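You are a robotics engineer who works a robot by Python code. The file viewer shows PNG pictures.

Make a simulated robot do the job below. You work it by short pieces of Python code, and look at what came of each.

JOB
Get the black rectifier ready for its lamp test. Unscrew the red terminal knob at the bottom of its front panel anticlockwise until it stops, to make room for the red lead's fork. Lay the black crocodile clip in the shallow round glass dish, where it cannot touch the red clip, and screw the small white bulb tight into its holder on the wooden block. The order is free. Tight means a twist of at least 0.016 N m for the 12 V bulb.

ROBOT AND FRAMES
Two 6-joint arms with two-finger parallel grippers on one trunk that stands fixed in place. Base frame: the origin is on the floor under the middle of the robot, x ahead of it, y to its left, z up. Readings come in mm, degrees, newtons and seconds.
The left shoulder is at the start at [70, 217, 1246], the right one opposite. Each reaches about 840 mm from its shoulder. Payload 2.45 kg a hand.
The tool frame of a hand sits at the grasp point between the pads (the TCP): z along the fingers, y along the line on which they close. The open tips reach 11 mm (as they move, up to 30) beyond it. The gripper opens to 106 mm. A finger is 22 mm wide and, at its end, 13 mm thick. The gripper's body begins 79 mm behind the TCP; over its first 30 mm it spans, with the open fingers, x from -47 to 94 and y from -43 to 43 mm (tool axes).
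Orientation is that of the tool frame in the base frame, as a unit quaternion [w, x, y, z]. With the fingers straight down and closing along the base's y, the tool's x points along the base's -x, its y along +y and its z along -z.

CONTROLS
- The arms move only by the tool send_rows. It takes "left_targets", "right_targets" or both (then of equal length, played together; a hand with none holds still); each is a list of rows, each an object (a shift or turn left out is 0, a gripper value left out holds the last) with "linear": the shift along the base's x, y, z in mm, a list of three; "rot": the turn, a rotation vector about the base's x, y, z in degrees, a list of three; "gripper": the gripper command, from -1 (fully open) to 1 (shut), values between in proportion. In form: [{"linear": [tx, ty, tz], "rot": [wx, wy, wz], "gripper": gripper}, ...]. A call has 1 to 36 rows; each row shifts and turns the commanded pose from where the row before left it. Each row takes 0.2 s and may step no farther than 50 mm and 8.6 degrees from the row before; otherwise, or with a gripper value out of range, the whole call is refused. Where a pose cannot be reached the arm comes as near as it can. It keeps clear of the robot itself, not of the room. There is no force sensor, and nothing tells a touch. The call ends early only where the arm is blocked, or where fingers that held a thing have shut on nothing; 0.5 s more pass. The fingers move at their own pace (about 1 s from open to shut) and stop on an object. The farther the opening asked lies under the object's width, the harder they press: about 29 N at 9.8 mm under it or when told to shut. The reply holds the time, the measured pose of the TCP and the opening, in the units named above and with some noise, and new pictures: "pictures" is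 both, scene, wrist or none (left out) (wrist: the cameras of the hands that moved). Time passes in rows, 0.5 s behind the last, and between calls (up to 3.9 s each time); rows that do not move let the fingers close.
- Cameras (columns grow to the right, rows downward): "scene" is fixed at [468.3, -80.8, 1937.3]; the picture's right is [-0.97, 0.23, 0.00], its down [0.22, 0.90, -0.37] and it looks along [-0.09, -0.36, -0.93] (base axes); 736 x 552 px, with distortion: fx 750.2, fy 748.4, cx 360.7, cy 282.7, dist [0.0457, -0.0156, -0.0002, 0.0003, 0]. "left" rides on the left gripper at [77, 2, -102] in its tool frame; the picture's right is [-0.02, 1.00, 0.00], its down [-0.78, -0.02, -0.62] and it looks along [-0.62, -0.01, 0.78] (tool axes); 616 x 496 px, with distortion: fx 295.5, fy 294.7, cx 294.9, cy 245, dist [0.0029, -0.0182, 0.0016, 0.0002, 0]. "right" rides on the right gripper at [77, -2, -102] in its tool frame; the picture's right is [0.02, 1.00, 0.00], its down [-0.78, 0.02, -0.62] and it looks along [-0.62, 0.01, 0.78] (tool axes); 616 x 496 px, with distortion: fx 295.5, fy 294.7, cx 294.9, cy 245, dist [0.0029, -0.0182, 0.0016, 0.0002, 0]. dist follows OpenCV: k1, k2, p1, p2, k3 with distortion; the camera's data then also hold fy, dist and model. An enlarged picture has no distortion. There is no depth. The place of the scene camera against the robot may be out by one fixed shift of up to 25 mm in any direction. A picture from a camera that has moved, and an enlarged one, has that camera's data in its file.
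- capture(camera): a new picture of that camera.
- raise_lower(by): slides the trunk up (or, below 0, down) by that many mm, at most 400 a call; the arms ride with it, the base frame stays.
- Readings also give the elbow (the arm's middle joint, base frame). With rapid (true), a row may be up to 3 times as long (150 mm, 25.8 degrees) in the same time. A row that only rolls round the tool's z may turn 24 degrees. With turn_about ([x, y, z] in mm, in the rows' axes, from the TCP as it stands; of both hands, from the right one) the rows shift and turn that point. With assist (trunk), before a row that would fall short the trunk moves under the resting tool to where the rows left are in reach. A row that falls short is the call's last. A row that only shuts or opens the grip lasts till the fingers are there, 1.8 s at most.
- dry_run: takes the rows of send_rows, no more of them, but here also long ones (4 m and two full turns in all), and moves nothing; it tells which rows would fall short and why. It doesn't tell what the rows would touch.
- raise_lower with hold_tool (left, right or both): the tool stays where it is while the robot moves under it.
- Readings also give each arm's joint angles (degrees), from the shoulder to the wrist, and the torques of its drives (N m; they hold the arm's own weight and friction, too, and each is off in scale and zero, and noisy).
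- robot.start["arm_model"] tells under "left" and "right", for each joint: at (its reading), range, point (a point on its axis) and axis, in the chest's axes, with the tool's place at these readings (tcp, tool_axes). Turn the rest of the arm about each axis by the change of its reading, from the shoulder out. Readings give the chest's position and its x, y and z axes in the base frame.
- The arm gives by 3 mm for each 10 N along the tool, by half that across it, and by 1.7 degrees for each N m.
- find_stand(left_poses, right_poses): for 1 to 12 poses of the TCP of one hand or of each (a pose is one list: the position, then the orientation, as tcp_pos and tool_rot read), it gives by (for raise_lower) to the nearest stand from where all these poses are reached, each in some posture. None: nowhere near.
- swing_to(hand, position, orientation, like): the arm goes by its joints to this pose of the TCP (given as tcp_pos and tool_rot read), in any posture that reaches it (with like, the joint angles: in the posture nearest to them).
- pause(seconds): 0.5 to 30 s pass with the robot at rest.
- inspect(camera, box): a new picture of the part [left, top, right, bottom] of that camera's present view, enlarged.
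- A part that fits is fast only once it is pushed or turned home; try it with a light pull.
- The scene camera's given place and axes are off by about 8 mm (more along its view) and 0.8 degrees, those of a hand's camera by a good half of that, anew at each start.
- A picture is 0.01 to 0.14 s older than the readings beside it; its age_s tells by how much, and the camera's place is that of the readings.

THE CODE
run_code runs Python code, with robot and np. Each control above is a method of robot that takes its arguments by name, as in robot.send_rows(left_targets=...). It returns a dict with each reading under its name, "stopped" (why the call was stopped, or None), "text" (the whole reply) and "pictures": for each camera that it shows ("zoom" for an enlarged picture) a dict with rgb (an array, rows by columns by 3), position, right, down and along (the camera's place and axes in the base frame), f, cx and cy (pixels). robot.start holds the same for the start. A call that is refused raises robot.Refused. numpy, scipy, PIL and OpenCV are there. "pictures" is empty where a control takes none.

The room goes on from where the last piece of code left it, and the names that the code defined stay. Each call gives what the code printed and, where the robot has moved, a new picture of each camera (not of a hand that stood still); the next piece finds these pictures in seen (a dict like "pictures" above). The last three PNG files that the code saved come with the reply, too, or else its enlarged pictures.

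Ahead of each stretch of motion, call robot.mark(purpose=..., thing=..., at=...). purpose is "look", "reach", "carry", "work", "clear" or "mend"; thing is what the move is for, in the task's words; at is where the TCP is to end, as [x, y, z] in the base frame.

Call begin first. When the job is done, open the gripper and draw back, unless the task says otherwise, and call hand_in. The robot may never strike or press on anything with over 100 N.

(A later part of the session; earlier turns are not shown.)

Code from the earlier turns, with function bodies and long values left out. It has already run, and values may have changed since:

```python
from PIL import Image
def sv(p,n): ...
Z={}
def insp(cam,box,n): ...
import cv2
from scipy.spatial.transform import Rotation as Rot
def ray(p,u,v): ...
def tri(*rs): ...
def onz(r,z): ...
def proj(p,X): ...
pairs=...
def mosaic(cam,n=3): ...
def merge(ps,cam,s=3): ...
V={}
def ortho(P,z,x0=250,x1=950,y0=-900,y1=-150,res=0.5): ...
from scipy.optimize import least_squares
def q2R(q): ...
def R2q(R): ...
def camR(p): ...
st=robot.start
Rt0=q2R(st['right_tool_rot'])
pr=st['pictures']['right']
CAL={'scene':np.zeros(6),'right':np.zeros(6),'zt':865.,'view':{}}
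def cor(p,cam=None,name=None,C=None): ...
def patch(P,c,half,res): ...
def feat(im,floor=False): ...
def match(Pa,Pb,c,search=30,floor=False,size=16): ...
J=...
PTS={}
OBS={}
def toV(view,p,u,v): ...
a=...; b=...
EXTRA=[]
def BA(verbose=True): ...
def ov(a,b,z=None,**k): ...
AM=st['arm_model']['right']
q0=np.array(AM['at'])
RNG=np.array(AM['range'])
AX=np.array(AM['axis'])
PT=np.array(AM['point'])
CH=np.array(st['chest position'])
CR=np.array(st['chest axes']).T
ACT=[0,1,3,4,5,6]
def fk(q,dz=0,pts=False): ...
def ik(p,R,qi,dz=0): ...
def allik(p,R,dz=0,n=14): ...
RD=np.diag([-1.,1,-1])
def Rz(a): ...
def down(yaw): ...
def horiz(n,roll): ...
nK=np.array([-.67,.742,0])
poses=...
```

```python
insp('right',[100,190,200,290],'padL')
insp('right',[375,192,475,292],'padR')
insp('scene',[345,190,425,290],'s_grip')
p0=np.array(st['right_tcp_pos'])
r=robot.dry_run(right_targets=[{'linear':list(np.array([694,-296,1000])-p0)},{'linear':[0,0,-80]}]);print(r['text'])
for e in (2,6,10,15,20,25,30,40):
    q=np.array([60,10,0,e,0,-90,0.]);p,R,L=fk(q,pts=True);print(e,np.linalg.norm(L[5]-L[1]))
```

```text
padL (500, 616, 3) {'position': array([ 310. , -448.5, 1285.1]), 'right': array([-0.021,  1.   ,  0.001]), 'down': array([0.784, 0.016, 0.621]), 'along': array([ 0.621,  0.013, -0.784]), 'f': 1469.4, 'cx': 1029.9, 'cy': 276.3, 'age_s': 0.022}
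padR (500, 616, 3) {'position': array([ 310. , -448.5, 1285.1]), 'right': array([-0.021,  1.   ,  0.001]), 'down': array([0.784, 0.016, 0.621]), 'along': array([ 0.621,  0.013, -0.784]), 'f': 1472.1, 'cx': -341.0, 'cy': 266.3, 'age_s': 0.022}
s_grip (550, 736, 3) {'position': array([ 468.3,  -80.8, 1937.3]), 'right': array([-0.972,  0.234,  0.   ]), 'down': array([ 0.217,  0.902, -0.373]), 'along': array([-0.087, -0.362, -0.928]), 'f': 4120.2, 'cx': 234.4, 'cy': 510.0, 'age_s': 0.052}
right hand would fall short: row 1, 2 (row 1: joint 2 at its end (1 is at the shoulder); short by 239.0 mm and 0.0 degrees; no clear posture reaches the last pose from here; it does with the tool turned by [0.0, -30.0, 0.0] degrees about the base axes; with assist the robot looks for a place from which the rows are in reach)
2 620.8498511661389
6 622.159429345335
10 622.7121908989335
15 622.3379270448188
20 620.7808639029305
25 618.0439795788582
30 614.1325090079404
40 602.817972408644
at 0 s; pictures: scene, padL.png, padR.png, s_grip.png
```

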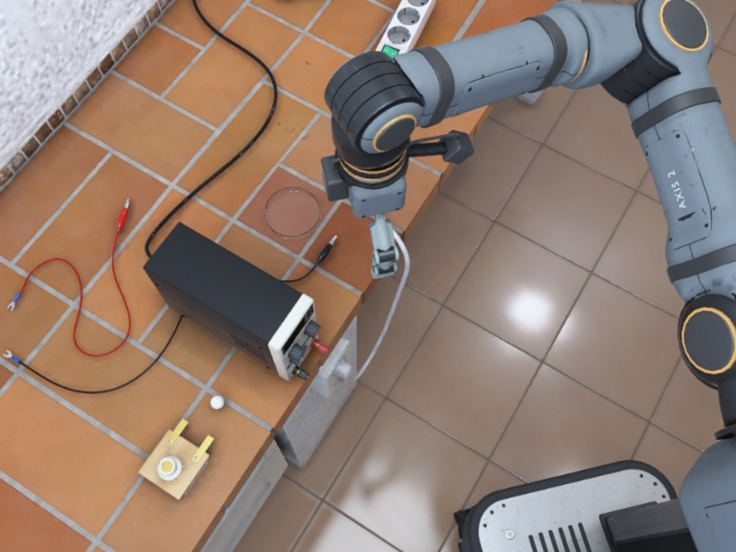

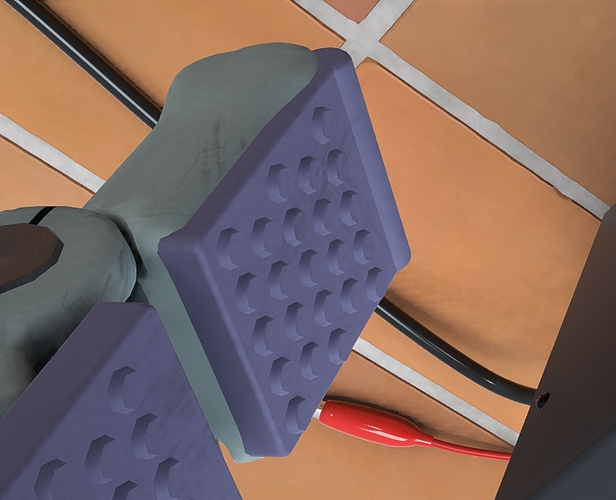

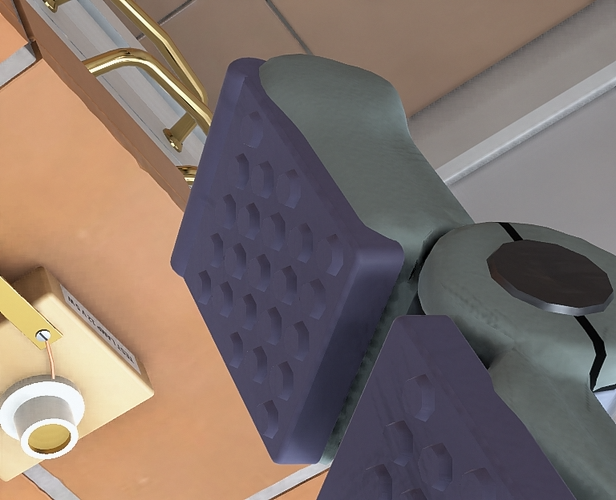

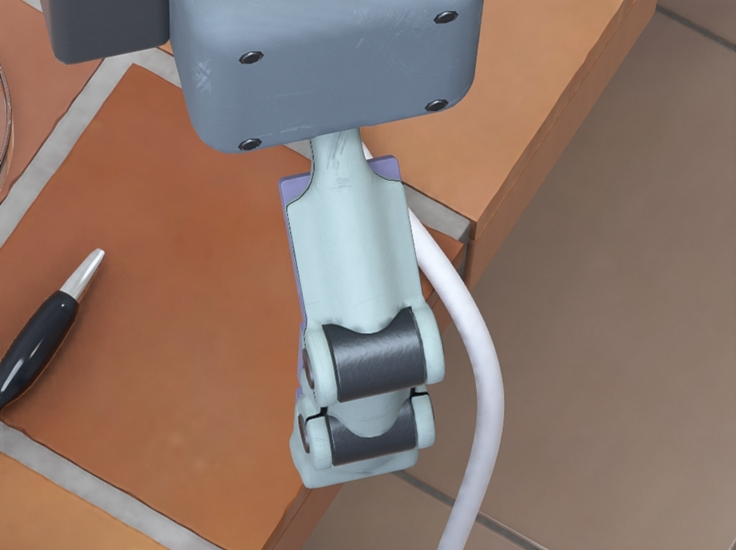

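```python
def toolcam(p,pos,R):
    q=dict(p);q['position']=R.T@(p['position']-np.array(pos))
    for k in('right','down','along'):q[k]=R.T@p[k]
    return q
def onplane(r,pt,n):
    o,d=r;n=np.array(n,float);return o+d*((np.array(pt)-o)@n)/(d@n)
L=toolcam(cor(Z['padL'],'right'),p0,Rt0);Rr=toolcam(cor(Z['padR'],'right'),p0,Rt0)
print(L['position'])
padpairs={'tip near':((350,53),(229,65)),'tip far':((411,260),(171,267)),'base far':((289,455),(276,461)),'base near':((198,243),(358,247)),
'dimple tipnear':((324,125),(252,131)),'dimple basenear':((231,249),(334,255)),'dimple basefar':((297,414),(271,419)),'dimple mid':((308,268),(262,273)),'dimple tipfar':((376,286),(203,289))}
for k,(a,b) in padpairs.items():
    ra,rb=ray(L,*a),ray(Rr,*b)
    x,e=tri((ra[0]+[0,53,0],ra[1]),(rb[0]-[0,53,0],rb[1]))
    print(k,x,e)
T=toolcam(cor(V['r0']),p0,Rt0)
for k,(a,b) in {'j1':((261,724),(1420,740)),'j2':((40,957),(1608,973))}.items():
    print(k,onplane(ray(T,*a),[12,0,0],[1,0,0]),onplane(ray(T,*b),[12,0,0],[1,0,0]))
S=cor(Z['s_grip'],'scene')
for uv in ((305,487),(417,470),(308,362),(443,348)):
    print(onplane(ray(S,*uv),p0+[0,66,0],[0,1,0])-p0)
r=robot.dry_run(right_targets=[{'linear':list(np.array([421,-567,975])-p0),'rot':[0,0,45]},{'linear':[0,0,-80]}]);print(r['text'])
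print([q.round(0).tolist() for q in allik(np.array([421,-567,975.]),down(45),0,20)])
```

```text
[  76.639   -1.49  -101.542]
tip near [12.928 -4.141  7.282] [0.1, 0.1]
tip far [-8.767 -4.105  6.787] [0.1, 0.1]
base far [ -6.388  -4.028 -20.772] [0.0, 0.0]
base near [ 14.523  -4.159 -20.7  ] [0.2, 0.2]
dimple tipnear [10.921 -4.078 -0.324] [0.1, 0.1]
dimple basenear [ 11.736  -3.962 -17.893] [0.1, 0.1]
dimple basefar [ -4.629  -3.98  -17.953] [0.0, 0.0]
dimple mid [ 3.284 -4.102 -9.412] [0.1, 0.1]
dimple tipfar [-5.659 -4.03  -0.587] [0.1, 0.1]
j1 [ 12.    -72.417 -19.817] [ 12.     63.578 -20.   ]
j2 [ 12.    -73.566 -52.918] [ 12.     64.587 -53.137]
[ 9.685 66.    10.912]
[-12.633  66.      7.2  ]
[10.294 66.    70.026]
[-14.905  66.     63.397]
right hand would fall short: row 1, 2 (row 1: joint 5 at its end (1 is at the shoulder); short by 229.0 mm and 43.0 degrees; another posture of the arm reaches the last pose; with assist the robot looks for a place from which the rows are in reach)
[[3.0, 78.0, 0.0, 85.0, 78.0, -92.0, -50.0], [-21.0, 102.0, 0.0, 85.0, 104.0, -70.0, -51.0]]
at 0 s; pictures: scene
```

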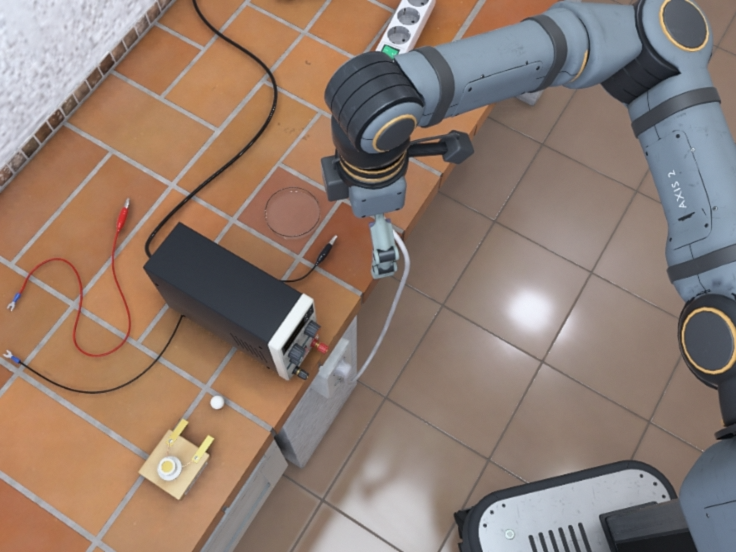

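```python
def padres(C):
    L=toolcam(cor(Z['padL'],'right',C=C),p0,Rt0);Rr=toolcam(cor(Z['padR'],'right',C=C),p0,Rt0)
    X={}
    for k in('tip near','tip far','dimple mid'):
        a,b=padpairs[k];ra,rb=ray(L,*a),ray(Rr,*b)
        X[k]=tri((ra[0]+[0,53,0],ra[1]),(rb[0]-[0,53,0],rb[1]))[0]
    return np.array([X['dimple mid'][0]/.9,X['dimple mid'][1]/.4,((X['tip near'][2]+X['tip far'][2])/2-10.3)/1.3])
EXTRA[:]=[padres]
BA();
def circ3(obs,c0,r0,normal=None):
    """fit a horizontal circle to rim pixels seen in several views"""
    def f(x):
        return np.array([np.linalg.norm(onz(ray(p,*uv),x[2])[:2]-x[:2])-x[3] for p,uvs in obs for uv in uvs])
    s=least_squares(f,list(c0)+[r0]);return s.x,np.abs(s.fun).max()
dishobs=lambda:[(cor(Z['s_dish'],'scene'),[(184,165),(310,57),(436,170),(305,280),(215,247),(400,247),(225,88)]),(cor(Z['r_dish'],'right'),[(72,245),(165,152),(340,310),(245,406),(130,362),(280,200)])]
print('dish',circ3(dishobs(),[460,-650,878],44))
r0c=cor(V['r0']);s0c=cor(st['pictures']['scene'],'scene')
for n,a,b in (('rear R',(554,893),(180,222.5)),('rear L',(692,973),(144,267))):
    print(n,tri(ray(r0c,*a),ray(s0c,*b)))
qa=np.array(st['right_joint angles']);qb,e=ik(np.array([420,-561,965.]),down(45),[3,78,0,85,78,-92,-50]);print(qb,e)
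for s in np.linspace(0,1,6):
    p,R=fk(qa+(qb-qa)*s);print(p,R[:,2])
Sd=cor(Z['s_dish'],'scene');Rd=cor(Z['r_dish'],'right')
print([onz(ray(Sd,*uv),CAL['zt']+7) for uv in ((438,354),(467,374),(484,316))])
print([onz(ray(Rd,*uv),CAL['zt']+7) for uv in ((438,169),(414,198),(382,140))])
```

```text
scene [-14.914   0.211  16.744   0.061   0.023  -0.415] [4.561 5.385 7.037 0.234 0.228 0.26 ]
right [ 4.153  0.618  3.221 -0.044  0.075  0.077] [0.63  1.026 1.116 0.156 0.2   0.222]
zt 861.1493966904236 4.620302434691116
rms 0.11784525535439785 bad []
r0 [ 0.003  0.    -0.009 -0.001 -0.001  0.003]
redtip [ 454.4 -404.5  885.6]
blktip [ 489.5 -372.7  885.8]
screwA [ 690.1 -328.1  882.6]
screwB [ 659.1 -297.3  882.6]
holder [ 695.6 -291.8  898.5]
stripA1 [ 669.6 -354.8  882.1]
stripB2 [ 632.2 -317.7  881.7]
cliptip [ 400.8 -586.9  870.7]
clipend [ 441.7 -545.3  871.1]
dish (array([ 459.007, -640.029,  877.176,   42.939]), np.float64(0.7488157145289378))
rear R (array([ 611.018, -582.073, 1021.152]), [0.4, 0.4])
rear L (array([ 665.232, -527.743, 1022.395]), [0.4, 0.4])
[  1.28   78.173   0.     85.687  78.122 -90.396 -49.209] 3.230881399355429e-13
[ 382.34  -446.245 1186.027] [ 0.    -0.001 -1.   ]
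[ 404.68  -468.249 1152.075] [ 0.024  0.018 -1.   ]
[ 420.758 -491.47  1112.484] [ 0.037  0.027 -0.999]
[ 429.378 -515.23  1067.588] [ 0.038  0.026 -0.999]
[ 429.436 -538.71  1018.079] [ 0.026  0.017 -1.   ]
[ 420. -561.  965.] [ 0. -0. -1.]
[array([ 430.622, -566.011,  868.149]), array([ 422.687, -556.629,  868.149]), array([ 412.586, -576.248,  868.149])]
[array([ 421.836, -559.021,  868.149]), array([ 431.026, -568.402,  868.149]), array([ 413.417, -575.446,  868.149])]
at 0 s; pictures: none, as the robot has not moved
```

```python
LOG=[]
def show(r):
    global LAST
    LAST=r;LOG.append({k:v for k,v in r.items() if k not in('pictures','text')})
    R=q2R(r['right_tool_rot'])
    print('t',r['clock'],'stop',r['stopped'],'pos',r['right_tcp_pos'],'gap',r['right_finger_gap'],'z',R[:,2],'x',R[:,0])
    print('  q',r['right_joint angles'],'tq',r['right_joint torques'],'chest',r['chest position'])
    return r
robot.mark(purpose='reach',thing='black crocodile clip',at=[426,-562,893])
r=show(robot.swing_to(hand='right',position=[426,-562,960],orientation=R2q(down(45)),like=[1,78,0,85,78,-90,-49]))
print(r['text'])
```

```text
t 2.6 stop None pos [427.0, -561.9, 959.5] gap 106.0 z [-0.002 -0.001 -1.   ] x [-0.71  -0.704  0.002]
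  q [3.3, 75.7, 0.0, 85.3, 75.3, -92.0, -49.4] tq [8.8, 16.12, 0.73, 1.97, -0.04, 0.19, 0.13] chest [3.1, -2.3, 1245.9]
clock: 2.6
left_tcp_pos: [639.9, 215.3, 909.8]
left_tool_rot: [0.0, 0.0, 1.0, 0.001]
left_finger_gap: 106.0
left_joint angles: [50.3, 0.0, 0.0, 53.9, 0.0, -104.1, 0.0]
left_joint torques: [19.08, 0.45, 0.54, 6.82, -0.06, 0.09, 0.1]
left_elbow: [318.0, 215.9, 1079.2]
right_tcp_pos: [427.0, -561.9, 959.5]
right_tool_rot: [-0.001, -0.381, 0.925, 0.0]
right_finger_gap: 106.0
right_joint angles: [3.3, 75.7, 0.0, 85.3, 75.3, -92.0, -49.4]
right_joint torques: [8.8, 16.12, 0.73, 1.97, -0.04, 0.19, 0.13]
right_elbow: [102.7, -506.0, 1174.3]
trunk travel left (down, up): [-719.0, 221.0]
chest position: [3.1, -2.3, 1245.9]
chest axes: [[1.0, 0.0, -0.003], [0.0, 1.0, 0.0013], [0.003, -0.0013, 1.0]]
at 3 s; pictures: scene, right
```

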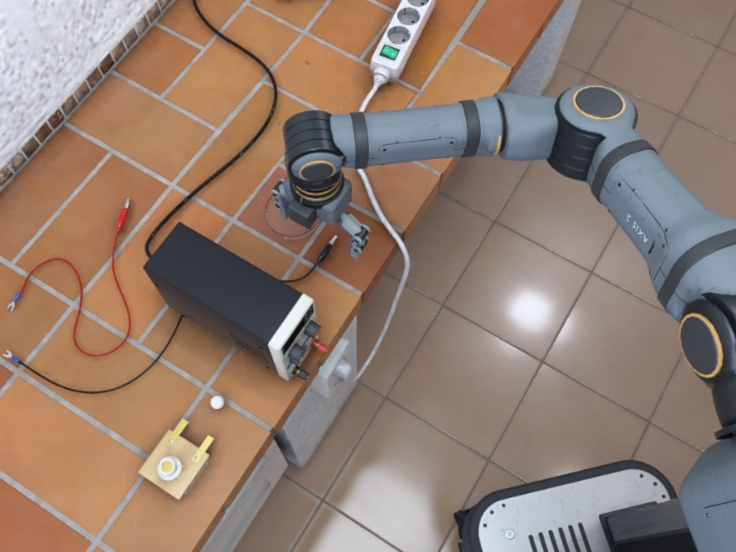

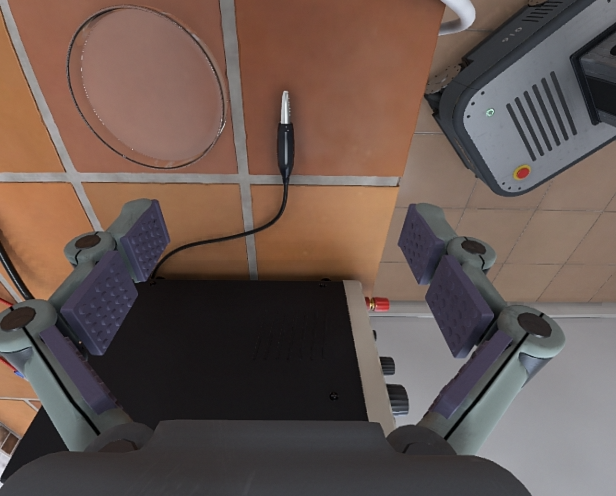

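```python
def newview(name,cam='right',n=3):
    V[name]=merge(mosaic(cam,n),cam);V[name]['view']=name
    if cam=='right':
        V[name]['tcp']=np.array(LAST['right_tcp_pos']);V[name]['R']=q2R(LAST['right_tool_rot'])
        print('cam in tool',V[name]['R'].T@(V[name]['position']-V[name]['tcp']))
    return V[name]
def addT(c,ref):
    n='T%d'%(100+len(PTS));PTS[n]=np.array([c[0],c[1],CAL['zt']]);OBS[(n,ref)]=proj(cor(V[ref]),PTS[n]);return n
def matchall(view,refs,search=8,thr=.95,tol=None):
    P=cor(V[view]);H,W=P['rgb'].shape[:2]
    for n in list(PTS):
        if n[0]!='T' or (n,view) in OBS: continue
        best=None
        for ref in refs:
            if (n,ref) not in OBS: continue
            Pr=cor(V[ref]);c=onz(ray(Pr,*OBS[(n,ref)]),CAL['zt'])
            if (c-P['position'])@P['along']<20: continue
            u,v=proj(P,c)
            if not(30<u<W-30 and 30<v<H-30): continue
            m,sc=match(Pr,P,c,search=search,size=13)
            if best is None or sc>best[0]: best=(sc,m,c,ref)
        if best and best[0]>thr and (tol is None or np.linalg.norm(best[1]-best[2])<tol):
            OBS[(n,view)]=proj(P,best[1]);print(view,n,best[3],best[2][:2].round(0),(best[1]-best[2])[:2].round(2),round(best[0],3))
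newview('r1');newview('s1','scene')
r0c=cor(V['r0'])
for uv in ((378,222),(258,417)): addT(onz(ray(r0c,*uv),CAL['zt']),'r0')
matchall('s1',['s0','r0']);matchall('r1',['s1','r0'])
BA();
insp('right',[225,80,345,200],'r1_clip');Z['r1_clip'].update(cam='right',view='r1')
insp('right',[335,265,415,345],'r1_knob');Z['r1_knob'].update(cam='right',view='r1')
insp('right',[40,0,260,180],'r1_dish');Z['r1_dish'].update(cam='right',view='r1')
```

```text
cam in tool [  77.684   -1.078 -102.157]
s1 T0 s0 [ 463. -566.] [-0.01 -0.01] 0.999
s1 T1 s0 [ 552. -654.] [0.   0.01] 0.999
s1 T2 s0 [ 464. -741.] [0.22 0.1 ] 0.974
s1 T3 s0 [ 637. -395.] [0.01 0.  ] 0.999
s1 T4 s0 [ 807. -228.] [-0.   -0.01] 0.999
s1 T6 s0 [ 553. -824.] [ 0.02 -0.01] 0.999
s1 T7 s0 [ 636. -739.] [-0. -0.] 0.999
s1 T8 s0 [ 727. -822.] [0.02 0.02] 0.999
s1 T9 s0 [ 809. -566.] [ 0.03 -0.  ] 0.998
s1 T10 s0 [ 724. -479.] [-0.01  0.05] 0.999
s1 T11 s0 [ 900. -476.] [0.03 0.04] 0.999
s1 T12 s0 [ 896. -651.] [ 0.01 -0.01] 1.0
r1 T0 r0 [ 463. -566.] [-0.6 -2.7] 0.984
r1 T1 s1 [ 552. -654.] [-1.39 -2.22] 0.978
scene [-16.664   3.802  12.171   0.231   0.056  -0.35 ] [3.4   3.234 3.578 0.161 0.168 0.23 ]
right [ 4.301  1.016  3.452 -0.028 -0.02   0.086] [0.612 0.98  1.092 0.115 0.168 0.196]
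zt 858.0975529244029 1.7688510257144359
rms 0.15689099936333006 bad []
r0 [-0.083 -0.004 -0.045  0.006 -0.023  0.004]
r1 [ 0.042  0.047  0.064 -0.009  0.013 -0.001]
redtip [ 455.8 -404.9  882.6]
blktip [ 491.2 -373.   882.8]
screwA [ 693.1 -328.4  879.6]
screwB [ 662.  -297.3  879.6]
holder [ 698.7 -291.8  895.5]
stripA1 [ 672.5 -355.2  879.1]
stripB2 [ 634.9 -317.8  878.6]
cliptip [ 401.6 -588.8  867.7]
clipend [ 442.9 -546.9  868.1]
r1_clip (500, 616, 3) {'position': array([ 372.8, -617.3, 1061.8]), 'right': array([-0.719,  0.695, -0.001]), 'down': array([0.546, 0.566, 0.619]), 'along': array([ 0.43 ,  0.445, -0.786]), 'f': 1221.7, 'cx': 349.1, 'cy': 687.1, 'age_s': 0.051}
r1_knob (500, 616, 3) {'position': array([ 372.8, -617.3, 1061.8]), 'right': array([-0.719,  0.695, -0.001]), 'down': array([0.546, 0.566, 0.619]), 'along': array([ 0.43 ,  0.445, -0.786]), 'f': 1845.3, 'cx': -192.0, 'cy': -124.7, 'age_s': 0.051}
r1_dish (500, 616, 3) {'position': array([ 372.8, -617.3, 1061.8]), 'right': array([-0.719,  0.695, -0.001]), 'down': array([0.546, 0.566, 0.619]), 'along': array([ 0.43 ,  0.445, -0.786]), 'f': 769.0, 'cx': 700.3, 'cy': 670.3, 'age_s': 0.051}
at 3 s; pictures: r1_clip.png, r1_knob.png, r1_dish.png
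```

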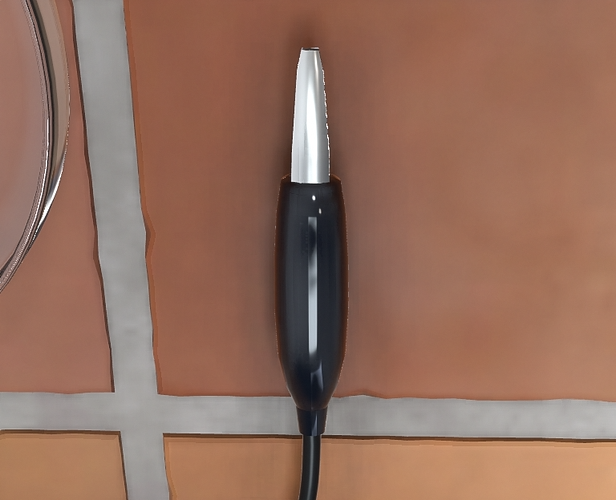

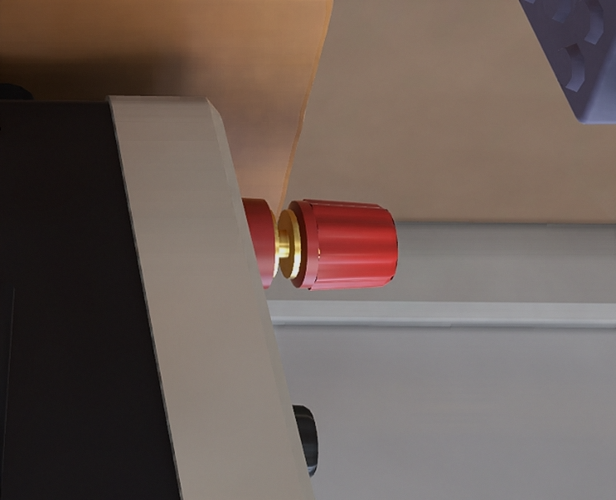

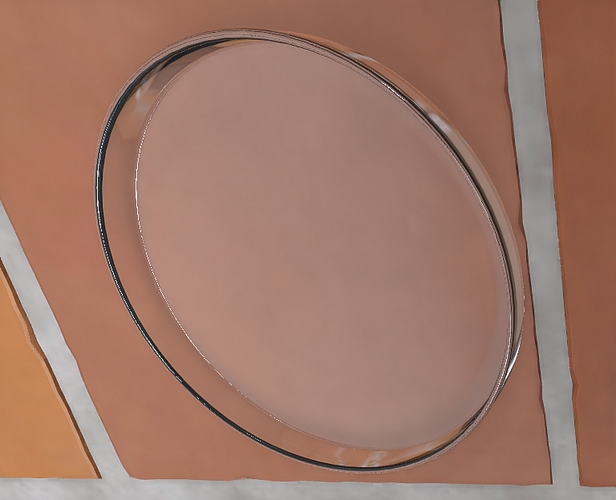

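```python
for k in Z:
    if 'cam' not in Z[k]: Z[k].update(cam='scene' if k.startswith('s_') else 'right',view='s0' if k.startswith('s_') else 'r0')
def addobs(n,z,u,v):
    OBS[(n,Z[z]['view'])]=toV(Z[z]['view'],Z[z],u,v)
addobs('cliptip','r1_clip',310,49);addobs('clipend','r1_clip',311,432)
P1=cor(seen['right'],'right','r1') if 'right' in seen else None
r1c=cor(V['r1'])
for uv in ((385,182),(330,181),(160,179),(238,130),(230,40),(45,120),(15,30),(25,177),(251,255),(90,215)):
    addT(onz(ray(r1c,uv[0]*3,uv[1]*3),CAL['zt']),'r1')
matchall('r0',['r1'],search=3,tol=1.2);matchall('s0',['r1'],search=3,tol=1.2)
BA();
D1=cor(Z['r1_dish']);C1=cor(Z['r1_clip'])
print('dish',circ3(dishobs()+[(D1,[(98,200),(240,33),(513,320),(370,469),(200,400),(440,130),(130,85)])],[460,-650,878],44))
for uv in ((275,280),(349,280),(310,183),(311,400)):
    print(onz(ray(C1,*uv),CAL['zt']+7.5))
print(robot.dry_run(right_targets=[{'linear':[0,0,-70]},{'linear':[0,0,35]},{'linear':[32,-78,0],'rot':[0,0,25]},{'linear':[0,0,-32]}])['text'])
ov('r0','r1',x0=340,x1=660,y0=-720,y1=-440,res=.35)
```

```text
r0 T128 r1 [ 422. -523.] [0.01 0.38] 0.988
r0 T132 r1 [ 527. -686.] [-0.02 -0.01] 0.995
r0 T135 r1 [ 518. -517.] [-0.11 -0.37] 0.996
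r0 T136 r1 [ 579. -635.] [-0.35 -0.32] 0.992
s0 T128 r1 [ 422. -523.] [ 0.64 -0.43] 0.977
s0 T131 r1 [ 407. -629.] [ 0.08 -0.02] 0.99
s0 T132 r1 [ 527. -686.] [0.19 0.33] 0.988
s0 T134 r1 [ 581. -682.] [0.02 0.02] 0.992
scene [-16.85    4.099  12.746   0.24    0.066  -0.304] [3.204 2.852 2.803 0.144 0.162 0.213]
right [ 4.366  1.249  3.71  -0.015 -0.055  0.128] [0.657 0.99  1.105 0.102 0.15  0.185]
zt 858.3577263149895 1.523883410851894
rms 0.2815407239960614 bad []
r0 [-0.011 -0.047 -0.097  0.005 -0.012 -0.007]
r1 [ 0.059  0.064  0.123 -0.005  0.01   0.012]
redtip [ 455.9 -404.9  882.8]
blktip [ 491.3 -373.   883. ]
screwA [ 693.1 -328.6  879.8]
screwB [ 662.  -297.5  879.8]
holder [ 698.7 -292.   895.7]
stripA1 [ 672.5 -355.3  879.3]
stripB2 [ 634.9 -318.   878.8]
cliptip [ 401.5 -589.5  865.6]
clipend [ 443.4 -547.4  866.7]
dish (array([ 460.245, -643.317,  872.654,   43.415]), np.float64(0.928551391163154))
[ 429.055 -569.953  865.858]
[ 420.564 -561.711  865.858]
[ 414.449 -576.543  865.858]
[ 439.566 -551.429  865.858]
every row is in reach
at 3 s; pictures: scene, o.png
```

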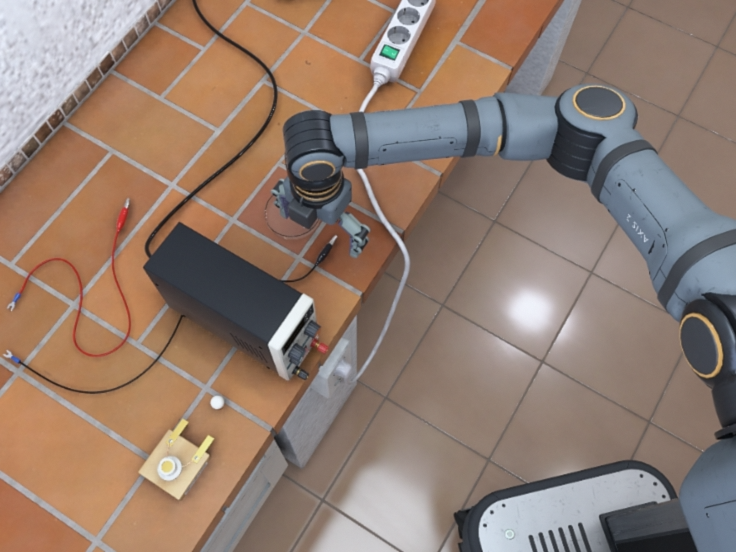

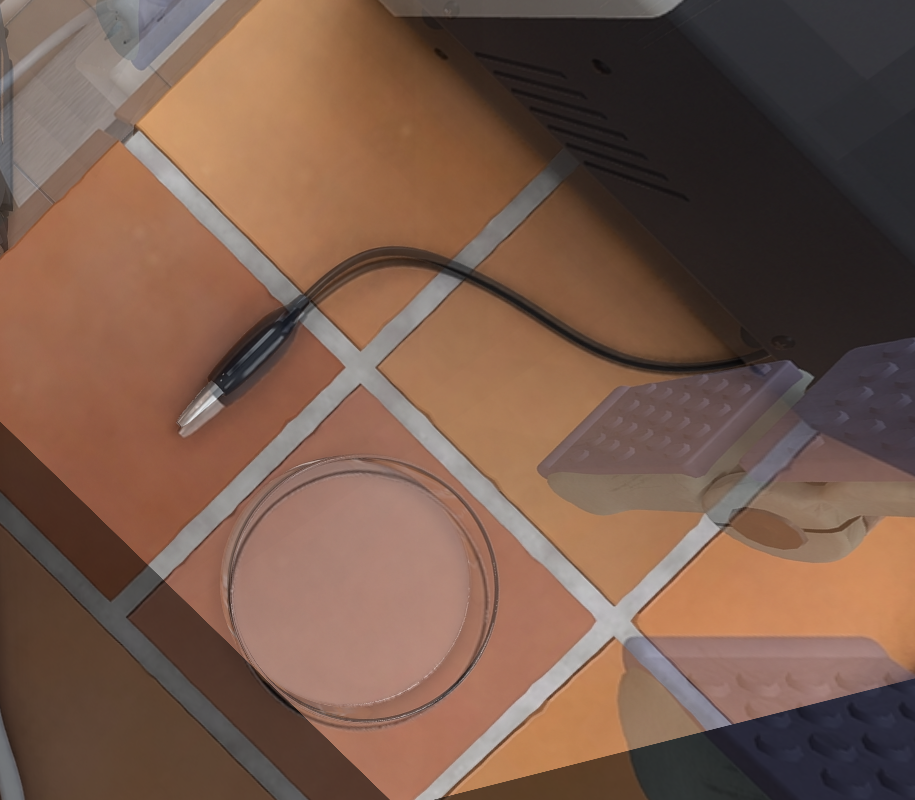

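```python
CMD={'p':np.array([426,-562,960.]),'R':down(45)}
def G(w): return float(np.clip(1-w/53.,-1,1))
def rows_from(poses):
    p,R=CMD['p'],CMD['R'];rows=[]
    for P,Q,g in poses:
        row={'linear':[float(x) for x in np.array(P)-p],'rot':[float(x) for x in np.degrees(Rot.from_matrix(Q@R.T).as_rotvec())]}
        if g is not None: row['gripper']=float(g)
        rows.append(row);p,R=np.array(P,float),Q
    return rows
def seg(pa,Ra,pb,Rb,n,g=None,ease=True):
    rv=Rot.from_matrix(Rb@Ra.T).as_rotvec();out=[]
    for i in range(1,n+1):
        s=i/n
        if ease: s=.5*s+.5*(3*s*s-2*s**3)
        out.append((np.array(pa)+(np.array(pb,float)-pa)*s,Rot.from_rotvec(rv*s).as_matrix()@Ra,g))
    return out
def play(poses,**k):
    r=robot.send_rows(right_targets=rows_from(poses),**k)
    CMD['p'],CMD['R']=np.array(poses[-1][0],float),poses[-1][1]
    show(r);print('  err',np.array(r['right_tcp_pos'])-CMD['p'],np.degrees(Rot.from_matrix(q2R(r['right_tool_rot'])@CMD['R'].T).as_rotvec()))
    if r['stopped']: print(r['text'])
    return r
def goto(p,R=None,n=4,g=None,**k):
    return play(seg(CMD['p'],CMD['R'],p,CMD['R'] if R is None else R,n,g),**k)
def grip(g,**k): return show(robot.send_rows(right_targets=[{'gripper':float(g)}],**k))
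robot.mark(purpose='reach',thing='black crocodile clip',at=[426,-564.7,891.5])
goto([426,-564.7,891.5],n=6,g=G(32));
```

```text
t 4.4 stop None pos [422.4, -564.4, 891.0] gap 31.6 z [-0.006  0.004 -1.   ] x [-0.711 -0.703  0.001]
  q [3.5, 65.6, 0.0, 80.4, 65.5, -89.7, -53.5] tq [9.83, 14.83, 0.63, 2.8, -0.19, 0.13, 0.05] chest [3.4, -2.4, 1245.9]
  err [-3.6  0.3 -0.5] [ 0.23   0.343 -0.333]
at 4 s; pictures: scene, right
```

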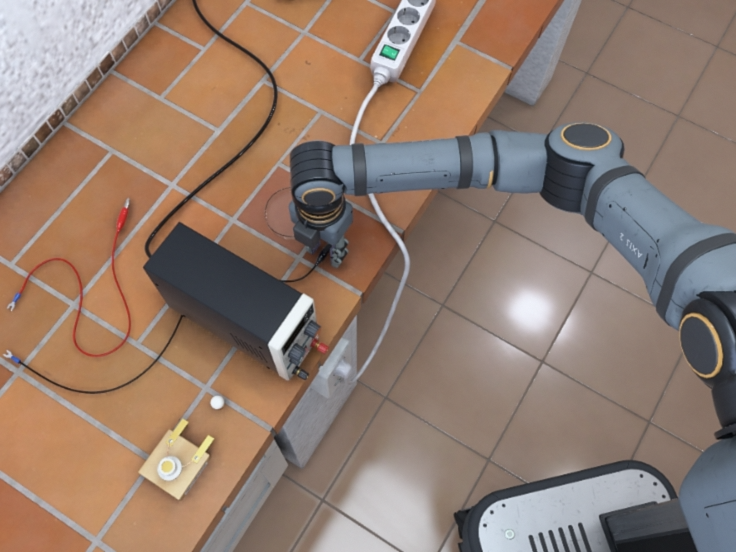

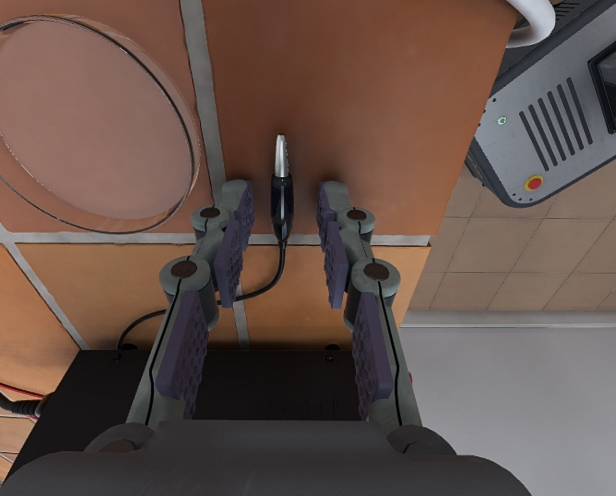

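```python
newview('r2')
RC=Rt0.T@camR(pr);PC=np.array([76.8,-1.7,-101.7])
def camtcp(p):
    R=camR(p)@RC.T;return p['position']-R@PC,R
def zi(box,n,view,cam='right'):
    r=robot.inspect(camera=cam,box=box);p=r['pictures']['zoom'];p.update(cam=cam,view=view);Z[n]=p;sv(p,n+'.png');return p
for v in('r0','r1','r2'):
    a,b=camtcp(V[v]);print(v,a,b[:,2])
matchall('r2',['r1','r0','s0'],search=4,tol=2.5)
BA();
zi([205,120,365,260],'r2_clip','r2');zi([300,220,370,285],'s2_clip','s0','scene');
```

```text
cam in tool [  75.644   -2.693 -101.214]
r0 [ 386.596 -447.004 1183.243] [-0.002 -0.002 -1.   ]
r1 [ 425.989 -562.595  959.71 ] [-0.001 -0.006 -1.   ]
r2 [ 423.882 -564.511  890.368] [-0.004 -0.    -1.   ]
r2 T127 r1 [ 393. -494.] [-0.09 -0.28] 0.991
r2 T131 r1 [ 407. -628.] [0.5  0.73] 0.997
r2 T136 r1 [ 579. -635.] [0.41 1.49] 0.991
scene [-16.991   2.998  11.165   0.155   0.081  -0.363] [3.097 2.841 2.579 0.143 0.153 0.214]
right [ 4.16   1.028  3.482 -0.038  0.043  0.154] [0.649 0.968 1.089 0.098 0.148 0.181]
zt 857.8238358348469 1.4128085210871213
rms 0.32325752661908835 bad []
r0 [ 0.007 -0.012 -0.069  0.011 -0.008 -0.033]
r1 [ 0.077  0.159  0.519 -0.028  0.045 -0.058]
r2 [-0.037 -0.13  -0.347  0.015 -0.033  0.136]
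redtip [ 455.9 -404.3  882.4]
blktip [ 491.3 -372.3  882.5]
screwA [ 693.4 -327.6  879.4]
screwB [ 662.3 -296.5  879.4]
holder [ 699.  -291.   895.5]
stripA1 [ 672.8 -354.4  878.9]
stripB2 [ 635.1 -317.   878.5]
cliptip [ 401.6 -589.2  864.9]
clipend [ 443.5 -547.   866.2]
at 4 s; pictures: r2_clip.png, s2_clip.png
```

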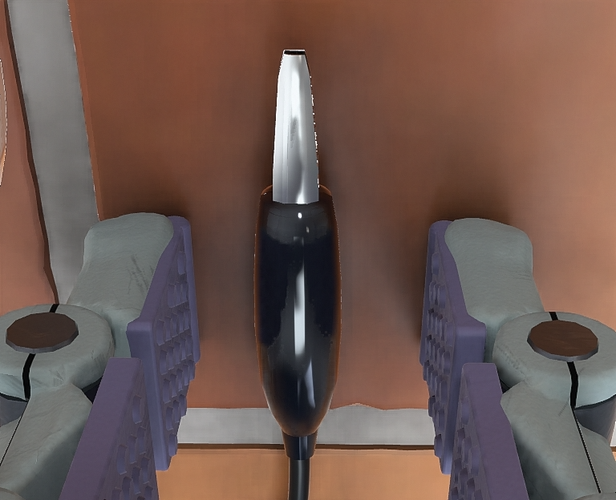

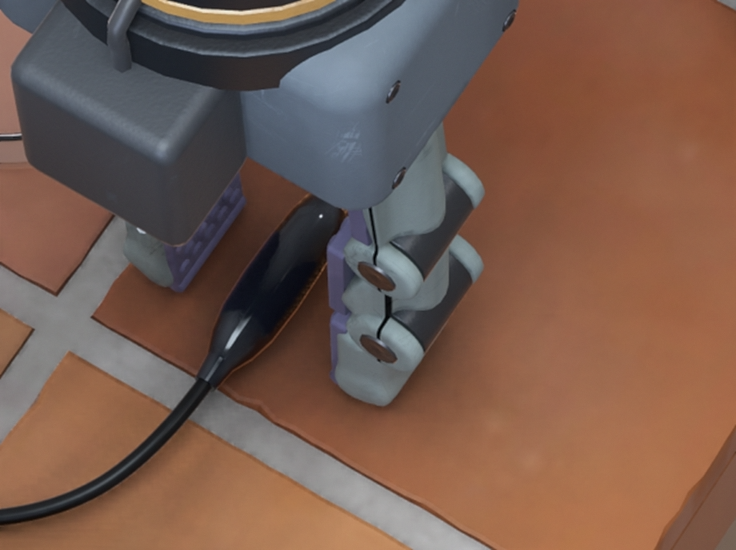

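```python
C2=cor(Z['r2_clip']);pt,Rt=camtcp(V['r2'])
T2=toolcam(cor(Z['r2_clip'],name='none'),pt,Rt)
for a,b in (((190,221),(428,227)),((199,357),(420,362))):
    ra,rb=ray(T2,*a),ray(T2,*b);print(tri((ra[0]+[0,16,0],ra[1]),(rb[0]-[0,16,0],rb[1])))
    print(onplane(ra,[10.9 if a[1]<300 else -10.9,0,0],[1,0,0]),onplane(rb,[10.9 if a[1]<300 else -10.9,0,0],[1,0,0]))
grip(G(6));
```

```text
(array([ 9.292, -0.194, 29.541]), [0.2, 0.2])
[ 10.9   -15.765  26.658] [10.9   15.447 25.996]
(array([-11.023,  -0.099,  27.248]), [0.1, 0.1])
[-10.9   -16.097  27.327] [-10.9    15.861  26.803]
t 5.1 stop None pos [422.3, -564.2, 891.4] gap 11.7 z [ 0.002  0.001 -1.   ] x [-0.708 -0.706 -0.002]
  q [2.6, 66.4, 0.0, 81.0, 66.3, -88.7, -53.1] tq [9.54, 15.08, 0.69, 2.8, -0.08, 0.1, 0.1] chest [3.4, -2.4, 1245.9]
at 5 s; pictures: scene, right
```

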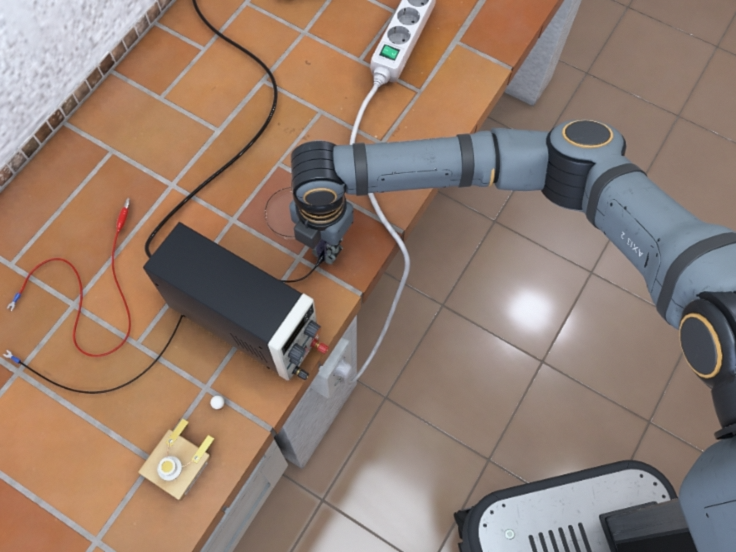

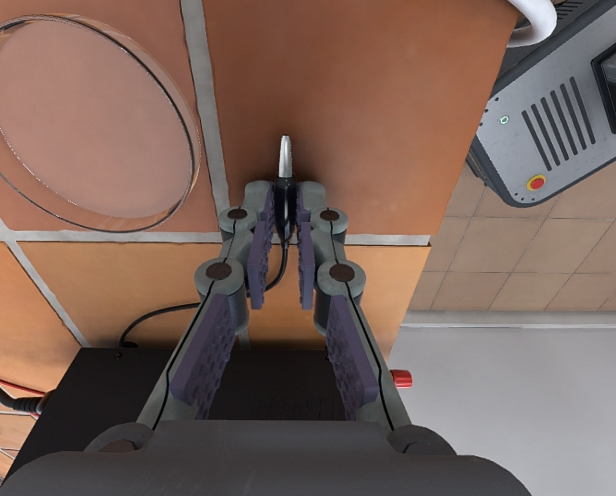

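```python
from scipy.interpolate import CubicSpline
def bez(ctrl,Ra,Rb,n,g=None,r0=0,r1=1):
    from math import comb
    ctrl=np.array(ctrl,float);m=len(ctrl)-1;rv=Rot.from_matrix(Rb@Ra.T).as_rotvec();out=[]
    for i in range(1,n+1):
        s=i/n;s=.5*s+.5*(3*s*s-2*s**3)
        p=sum(comb(m,k)*s**k*(1-s)**(m-k)*ctrl[k] for k in range(m+1))
        out.append((p,Rot.from_rotvec(rv*np.clip((s-r0)/(r1-r0),0,1)).as_matrix()@Ra,g))
    return out
robot.mark(purpose='carry',thing='black crocodile clip',at=[460,-646,894])
a=CMD['p']
path=bez([a,a+[0,0,45],a+[0,0,50],[461,-646,935],[461,-646,915]],CMD['R'],down(72),10,r0=.15)
print(np.array([p for p,_,_ in path]))
play(path);
```

```text
[[ 426.035 -564.781  902.066]
 [ 426.436 -565.712  913.699]
 [ 427.939 -569.204  923.787]
 [ 431.343 -577.112  930.7  ]
 [ 436.938 -590.106  933.844]
 [ 444.096 -606.735  933.444]
 [ 451.365 -623.619  930.251]
 [ 457.075 -636.884  925.3  ]
 [ 460.211 -644.168  919.79 ]
 [ 461.    -646.     915.   ]]
t 7.7 stop None pos [462.9, -645.3, 915.1] gap 11.7 z [-0.005  0.004 -1.   ] x [-0.309 -0.951 -0.002]
  q [35.8, 53.3, 0.0, 48.5, 40.9, -96.9, -104.4] tq [12.3, 14.08, 0.72, 5.87, -0.04, 0.2, 0.13] chest [3.7, -2.4, 1246.1]
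  err [1.9 0.7 0.1] [0.211 0.295 0.021]
at 8 s; pictures: scene, right
```

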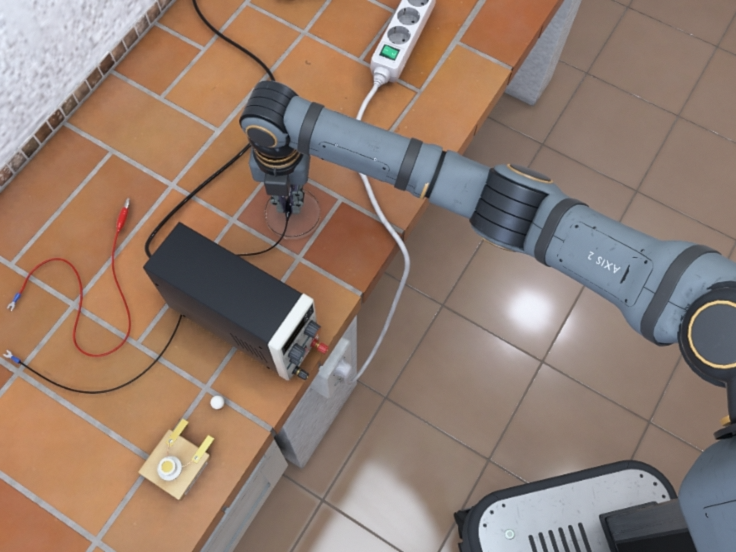

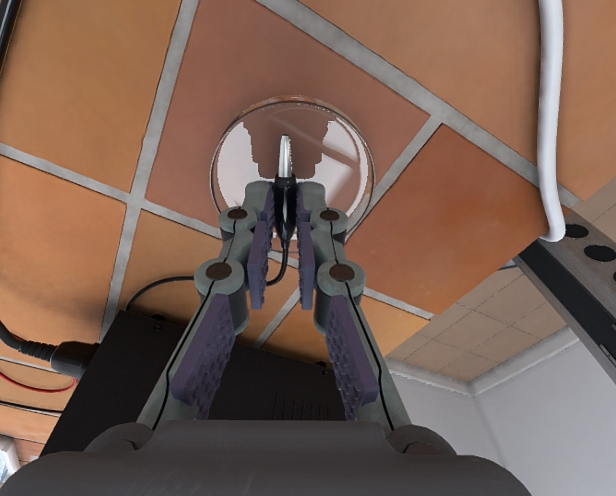

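```python
import inspect as _i
newview('r3')
def BA(verbose=True,vs=(.6,.6,.6,.15,.15,.15)):
    names=[n for n in PTS if sum(1 for k in OBS if k[0]==n)>=2]
    views=[v for v in V if V[v]['cam']=='right' and any(k[1]==v for k in OBS)]
    x0=list(CAL['scene'])+list(CAL['right'])+[CAL['zt']]
    for v in views: x0+=list(CAL['view'].get(v,np.zeros(6)))
    idx={}
    for n in names:
        idx[n]=len(x0);x0+=list(PTS[n][:2] if n[0] in 'TF' else PTS[n])
    obs=[k for k in OBS if k[0] in names]
    def un(x):
        C={'scene':x[:6],'right':x[6:12],'zt':x[12],'view':{v:x[13+6*i:19+6*i] for i,v in enumerate(views)}}
        P={n:(np.array([x[i],x[i+1],x[12] if n[0]=='T' else 0]) if n[0] in 'TF' else x[i:i+3]) for n,i in idx.items()}
        return C,P
    def f(x):
        C,P=un(x);cv={v:cor(V[v],C=C) for v in set(k[1] for k in obs)}
        r=[(proj(cv[v],P[n])-OBS[(n,v)])/(0.7 if n[0]=='T' else 1.5) for n,v in obs]
        r+=[C['scene']/[14,14,16,.5,.5,.5],C['right']/[2.5,2.5,3.5,.3,.3,.3]]
        r+=[C['view'][v]/vs for v in views]
        r+=[e(C) for e in EXTRA]
        return np.concatenate(r)
    s=least_squares(f,np.array(x0),loss='soft_l1',f_scale=2.,x_scale='jac')
    C,P=un(s.x);CAL.update(C);PTS.update(P)
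    sd=np.sqrt(np.diag(np.linalg.pinv(s.jac.T@s.jac)))
    print('scene',C['scene'],sd[:6]);print('right',C['right'],sd[6:12]);print('zt',C['zt'],sd[12])
    res=s.fun[:2*len(obs)].reshape(-1,2)
    print('rms',np.sqrt((res**2).mean()),'bad',[(k,r.round(1)) for k,r in zip(obs,res) if np.linalg.norm(r)>3])
    if verbose:
        for v in views: print(v,C['view'][v])
        for n in names:
            if n[0] not in 'TF':print(n,P[n].round(1))
    return dict(zip(obs,np.linalg.norm(res,axis=1)))
matchall('r3',['r1','r2','r0','s1'],search=4,tol=2.5)
BA();
zi([195,85,385,265],'r3_dish','r3');zi([235,180,335,270],'s3_dish','s0','scene')
c,e=circ3(dishobs()+[(cor(Z['r1_dish']),[(98,200),(240,33),(513,320),(370,469),(200,400),(440,130),(130,85)])],[460,-650,878],44);print(c,e)
D3=cor(Z['r3_dish']);im=D3['rgb'].copy()
for t in np.arange(0,360,15):
    u,v=proj(D3,c[:3]+c[3]*np.array([np.cos(np.radians(t)),np.sin(np.radians(t)),0]));cv2.circle(im,(int(round(u)),int(round(v))),1,(0,255,0),-1)
Image.fromarray(im).save('r3_dish.png')
tip=onz(ray(cor(V['r3']),286*3,136*3),889);print(tip,np.linalg.norm(tip[:2]-c[:2]))
```

```text
cam in tool [  77.149   -2.405 -102.364]
r3 T1 r1 [ 554. -656.] [1.37 0.6 ] 0.986
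r3 T125 r0 [ 379. -654.] [-0.48 -0.04] 0.993
r3 T127 r2 [ 393. -494.] [-0.03  2.18] 0.991
r3 T128 r1 [ 422. -523.] [-0.28  2.02] 0.993
r3 T132 r1 [ 527. -685.] [ 0.82 -0.02] 0.995
r3 T134 r1 [ 581. -681.] [ 2.03 -0.03] 0.998
r3 T135 r1 [ 518. -516.] [1.13 2.1 ] 0.997
r3 T136 r1 [ 579. -634.] [1.59 0.79] 0.992
scene [-16.896   3.981  12.714   0.224   0.075  -0.343] [3.138 2.813 2.776 0.143 0.157 0.214]
right [4.217 1.147 3.837 0.023 0.002 0.203] [0.779 1.044 1.137 0.116 0.159 0.188]
zt 858.3415582192183 1.534499052059668
rms 0.3225646746127617 bad []
r0 [ 0.023  0.006 -0.295 -0.027 -0.017 -0.099]
r1 [ 0.352  0.263  0.315 -0.04  -0.034 -0.087]
r2 [-0.055  0.057 -0.773 -0.02  -0.065  0.211]
r3 [-0.121 -0.261  0.921  0.097  0.124  0.053]
redtip [ 455.8 -404.7  882.7]
blktip [ 491.2 -372.7  882.9]
screwA [ 692.9 -328.2  879.8]
screwB [ 661.8 -297.1  879.7]
holder [ 698.5 -291.6  895.7]
stripA1 [ 672.3 -355.   879.3]
stripB2 [ 634.7 -317.6  878.8]
cliptip [ 401.5 -589.2  865.7]
clipend [ 443.4 -547.2  866.7]
[ 460.25  -642.993  872.67    43.388] 0.9588352960543105
[ 453.279 -676.453  889.   ] 34.178202779095585
at 8 s; pictures: s3_dish.png, r3_dish.png
```

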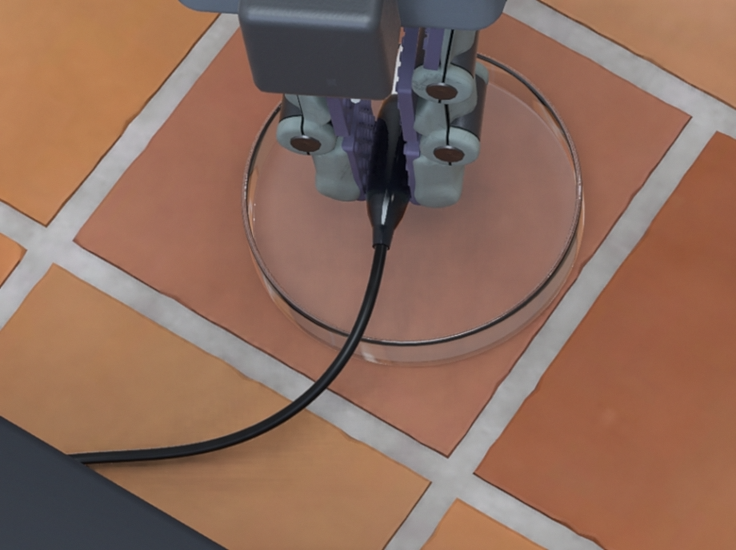

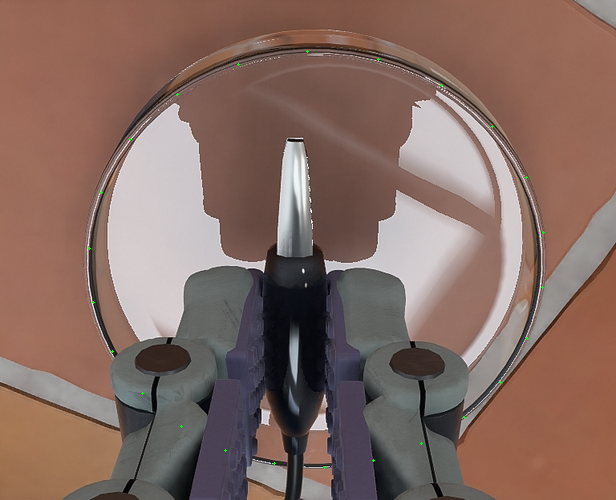

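```python
robot.mark(purpose='carry',thing='black crocodile clip',at=[459,-646,894])
goto([459,-646,894],n=4)
robot.mark(purpose='clear',thing='black crocodile clip',at=[459,-646,894])
grip(G(28));
zi([195,85,385,265],'r4_dish','none');zi([235,180,335,270],'s4_dish','s0','scene');
```

```text
t 8.8 stop None pos [459.5, -647.4, 894.3] gap 11.7 z [ 0.002  0.001 -1.   ] x [-0.309 -0.951 -0.002]
  q [33.3, 53.1, 0.0, 48.1, 42.3, -94.0, -104.4] tq [11.47, 12.34, 0.78, 4.73, -0.07, 0.06, 0.08] chest [3.4, -2.3, 1246.2]
  err [ 0.5 -1.4  0.3] [ 0.067 -0.093  0.021]
t 9.6 stop None pos [458.0, -644.4, 894.1] gap 28.3 z [ 0.002  0.001 -1.   ] x [-0.306 -0.952 -0.002]
  q [33.2, 53.0, 0.0, 48.0, 42.2, -93.9, -104.5] tq [12.23, 13.9, 0.73, 5.35, -0.16, 0.13, 0.09] chest [3.4, -2.3, 1246.1]
at 10 s; pictures: scene, right, r4_dish.png, s4_dish.png
```

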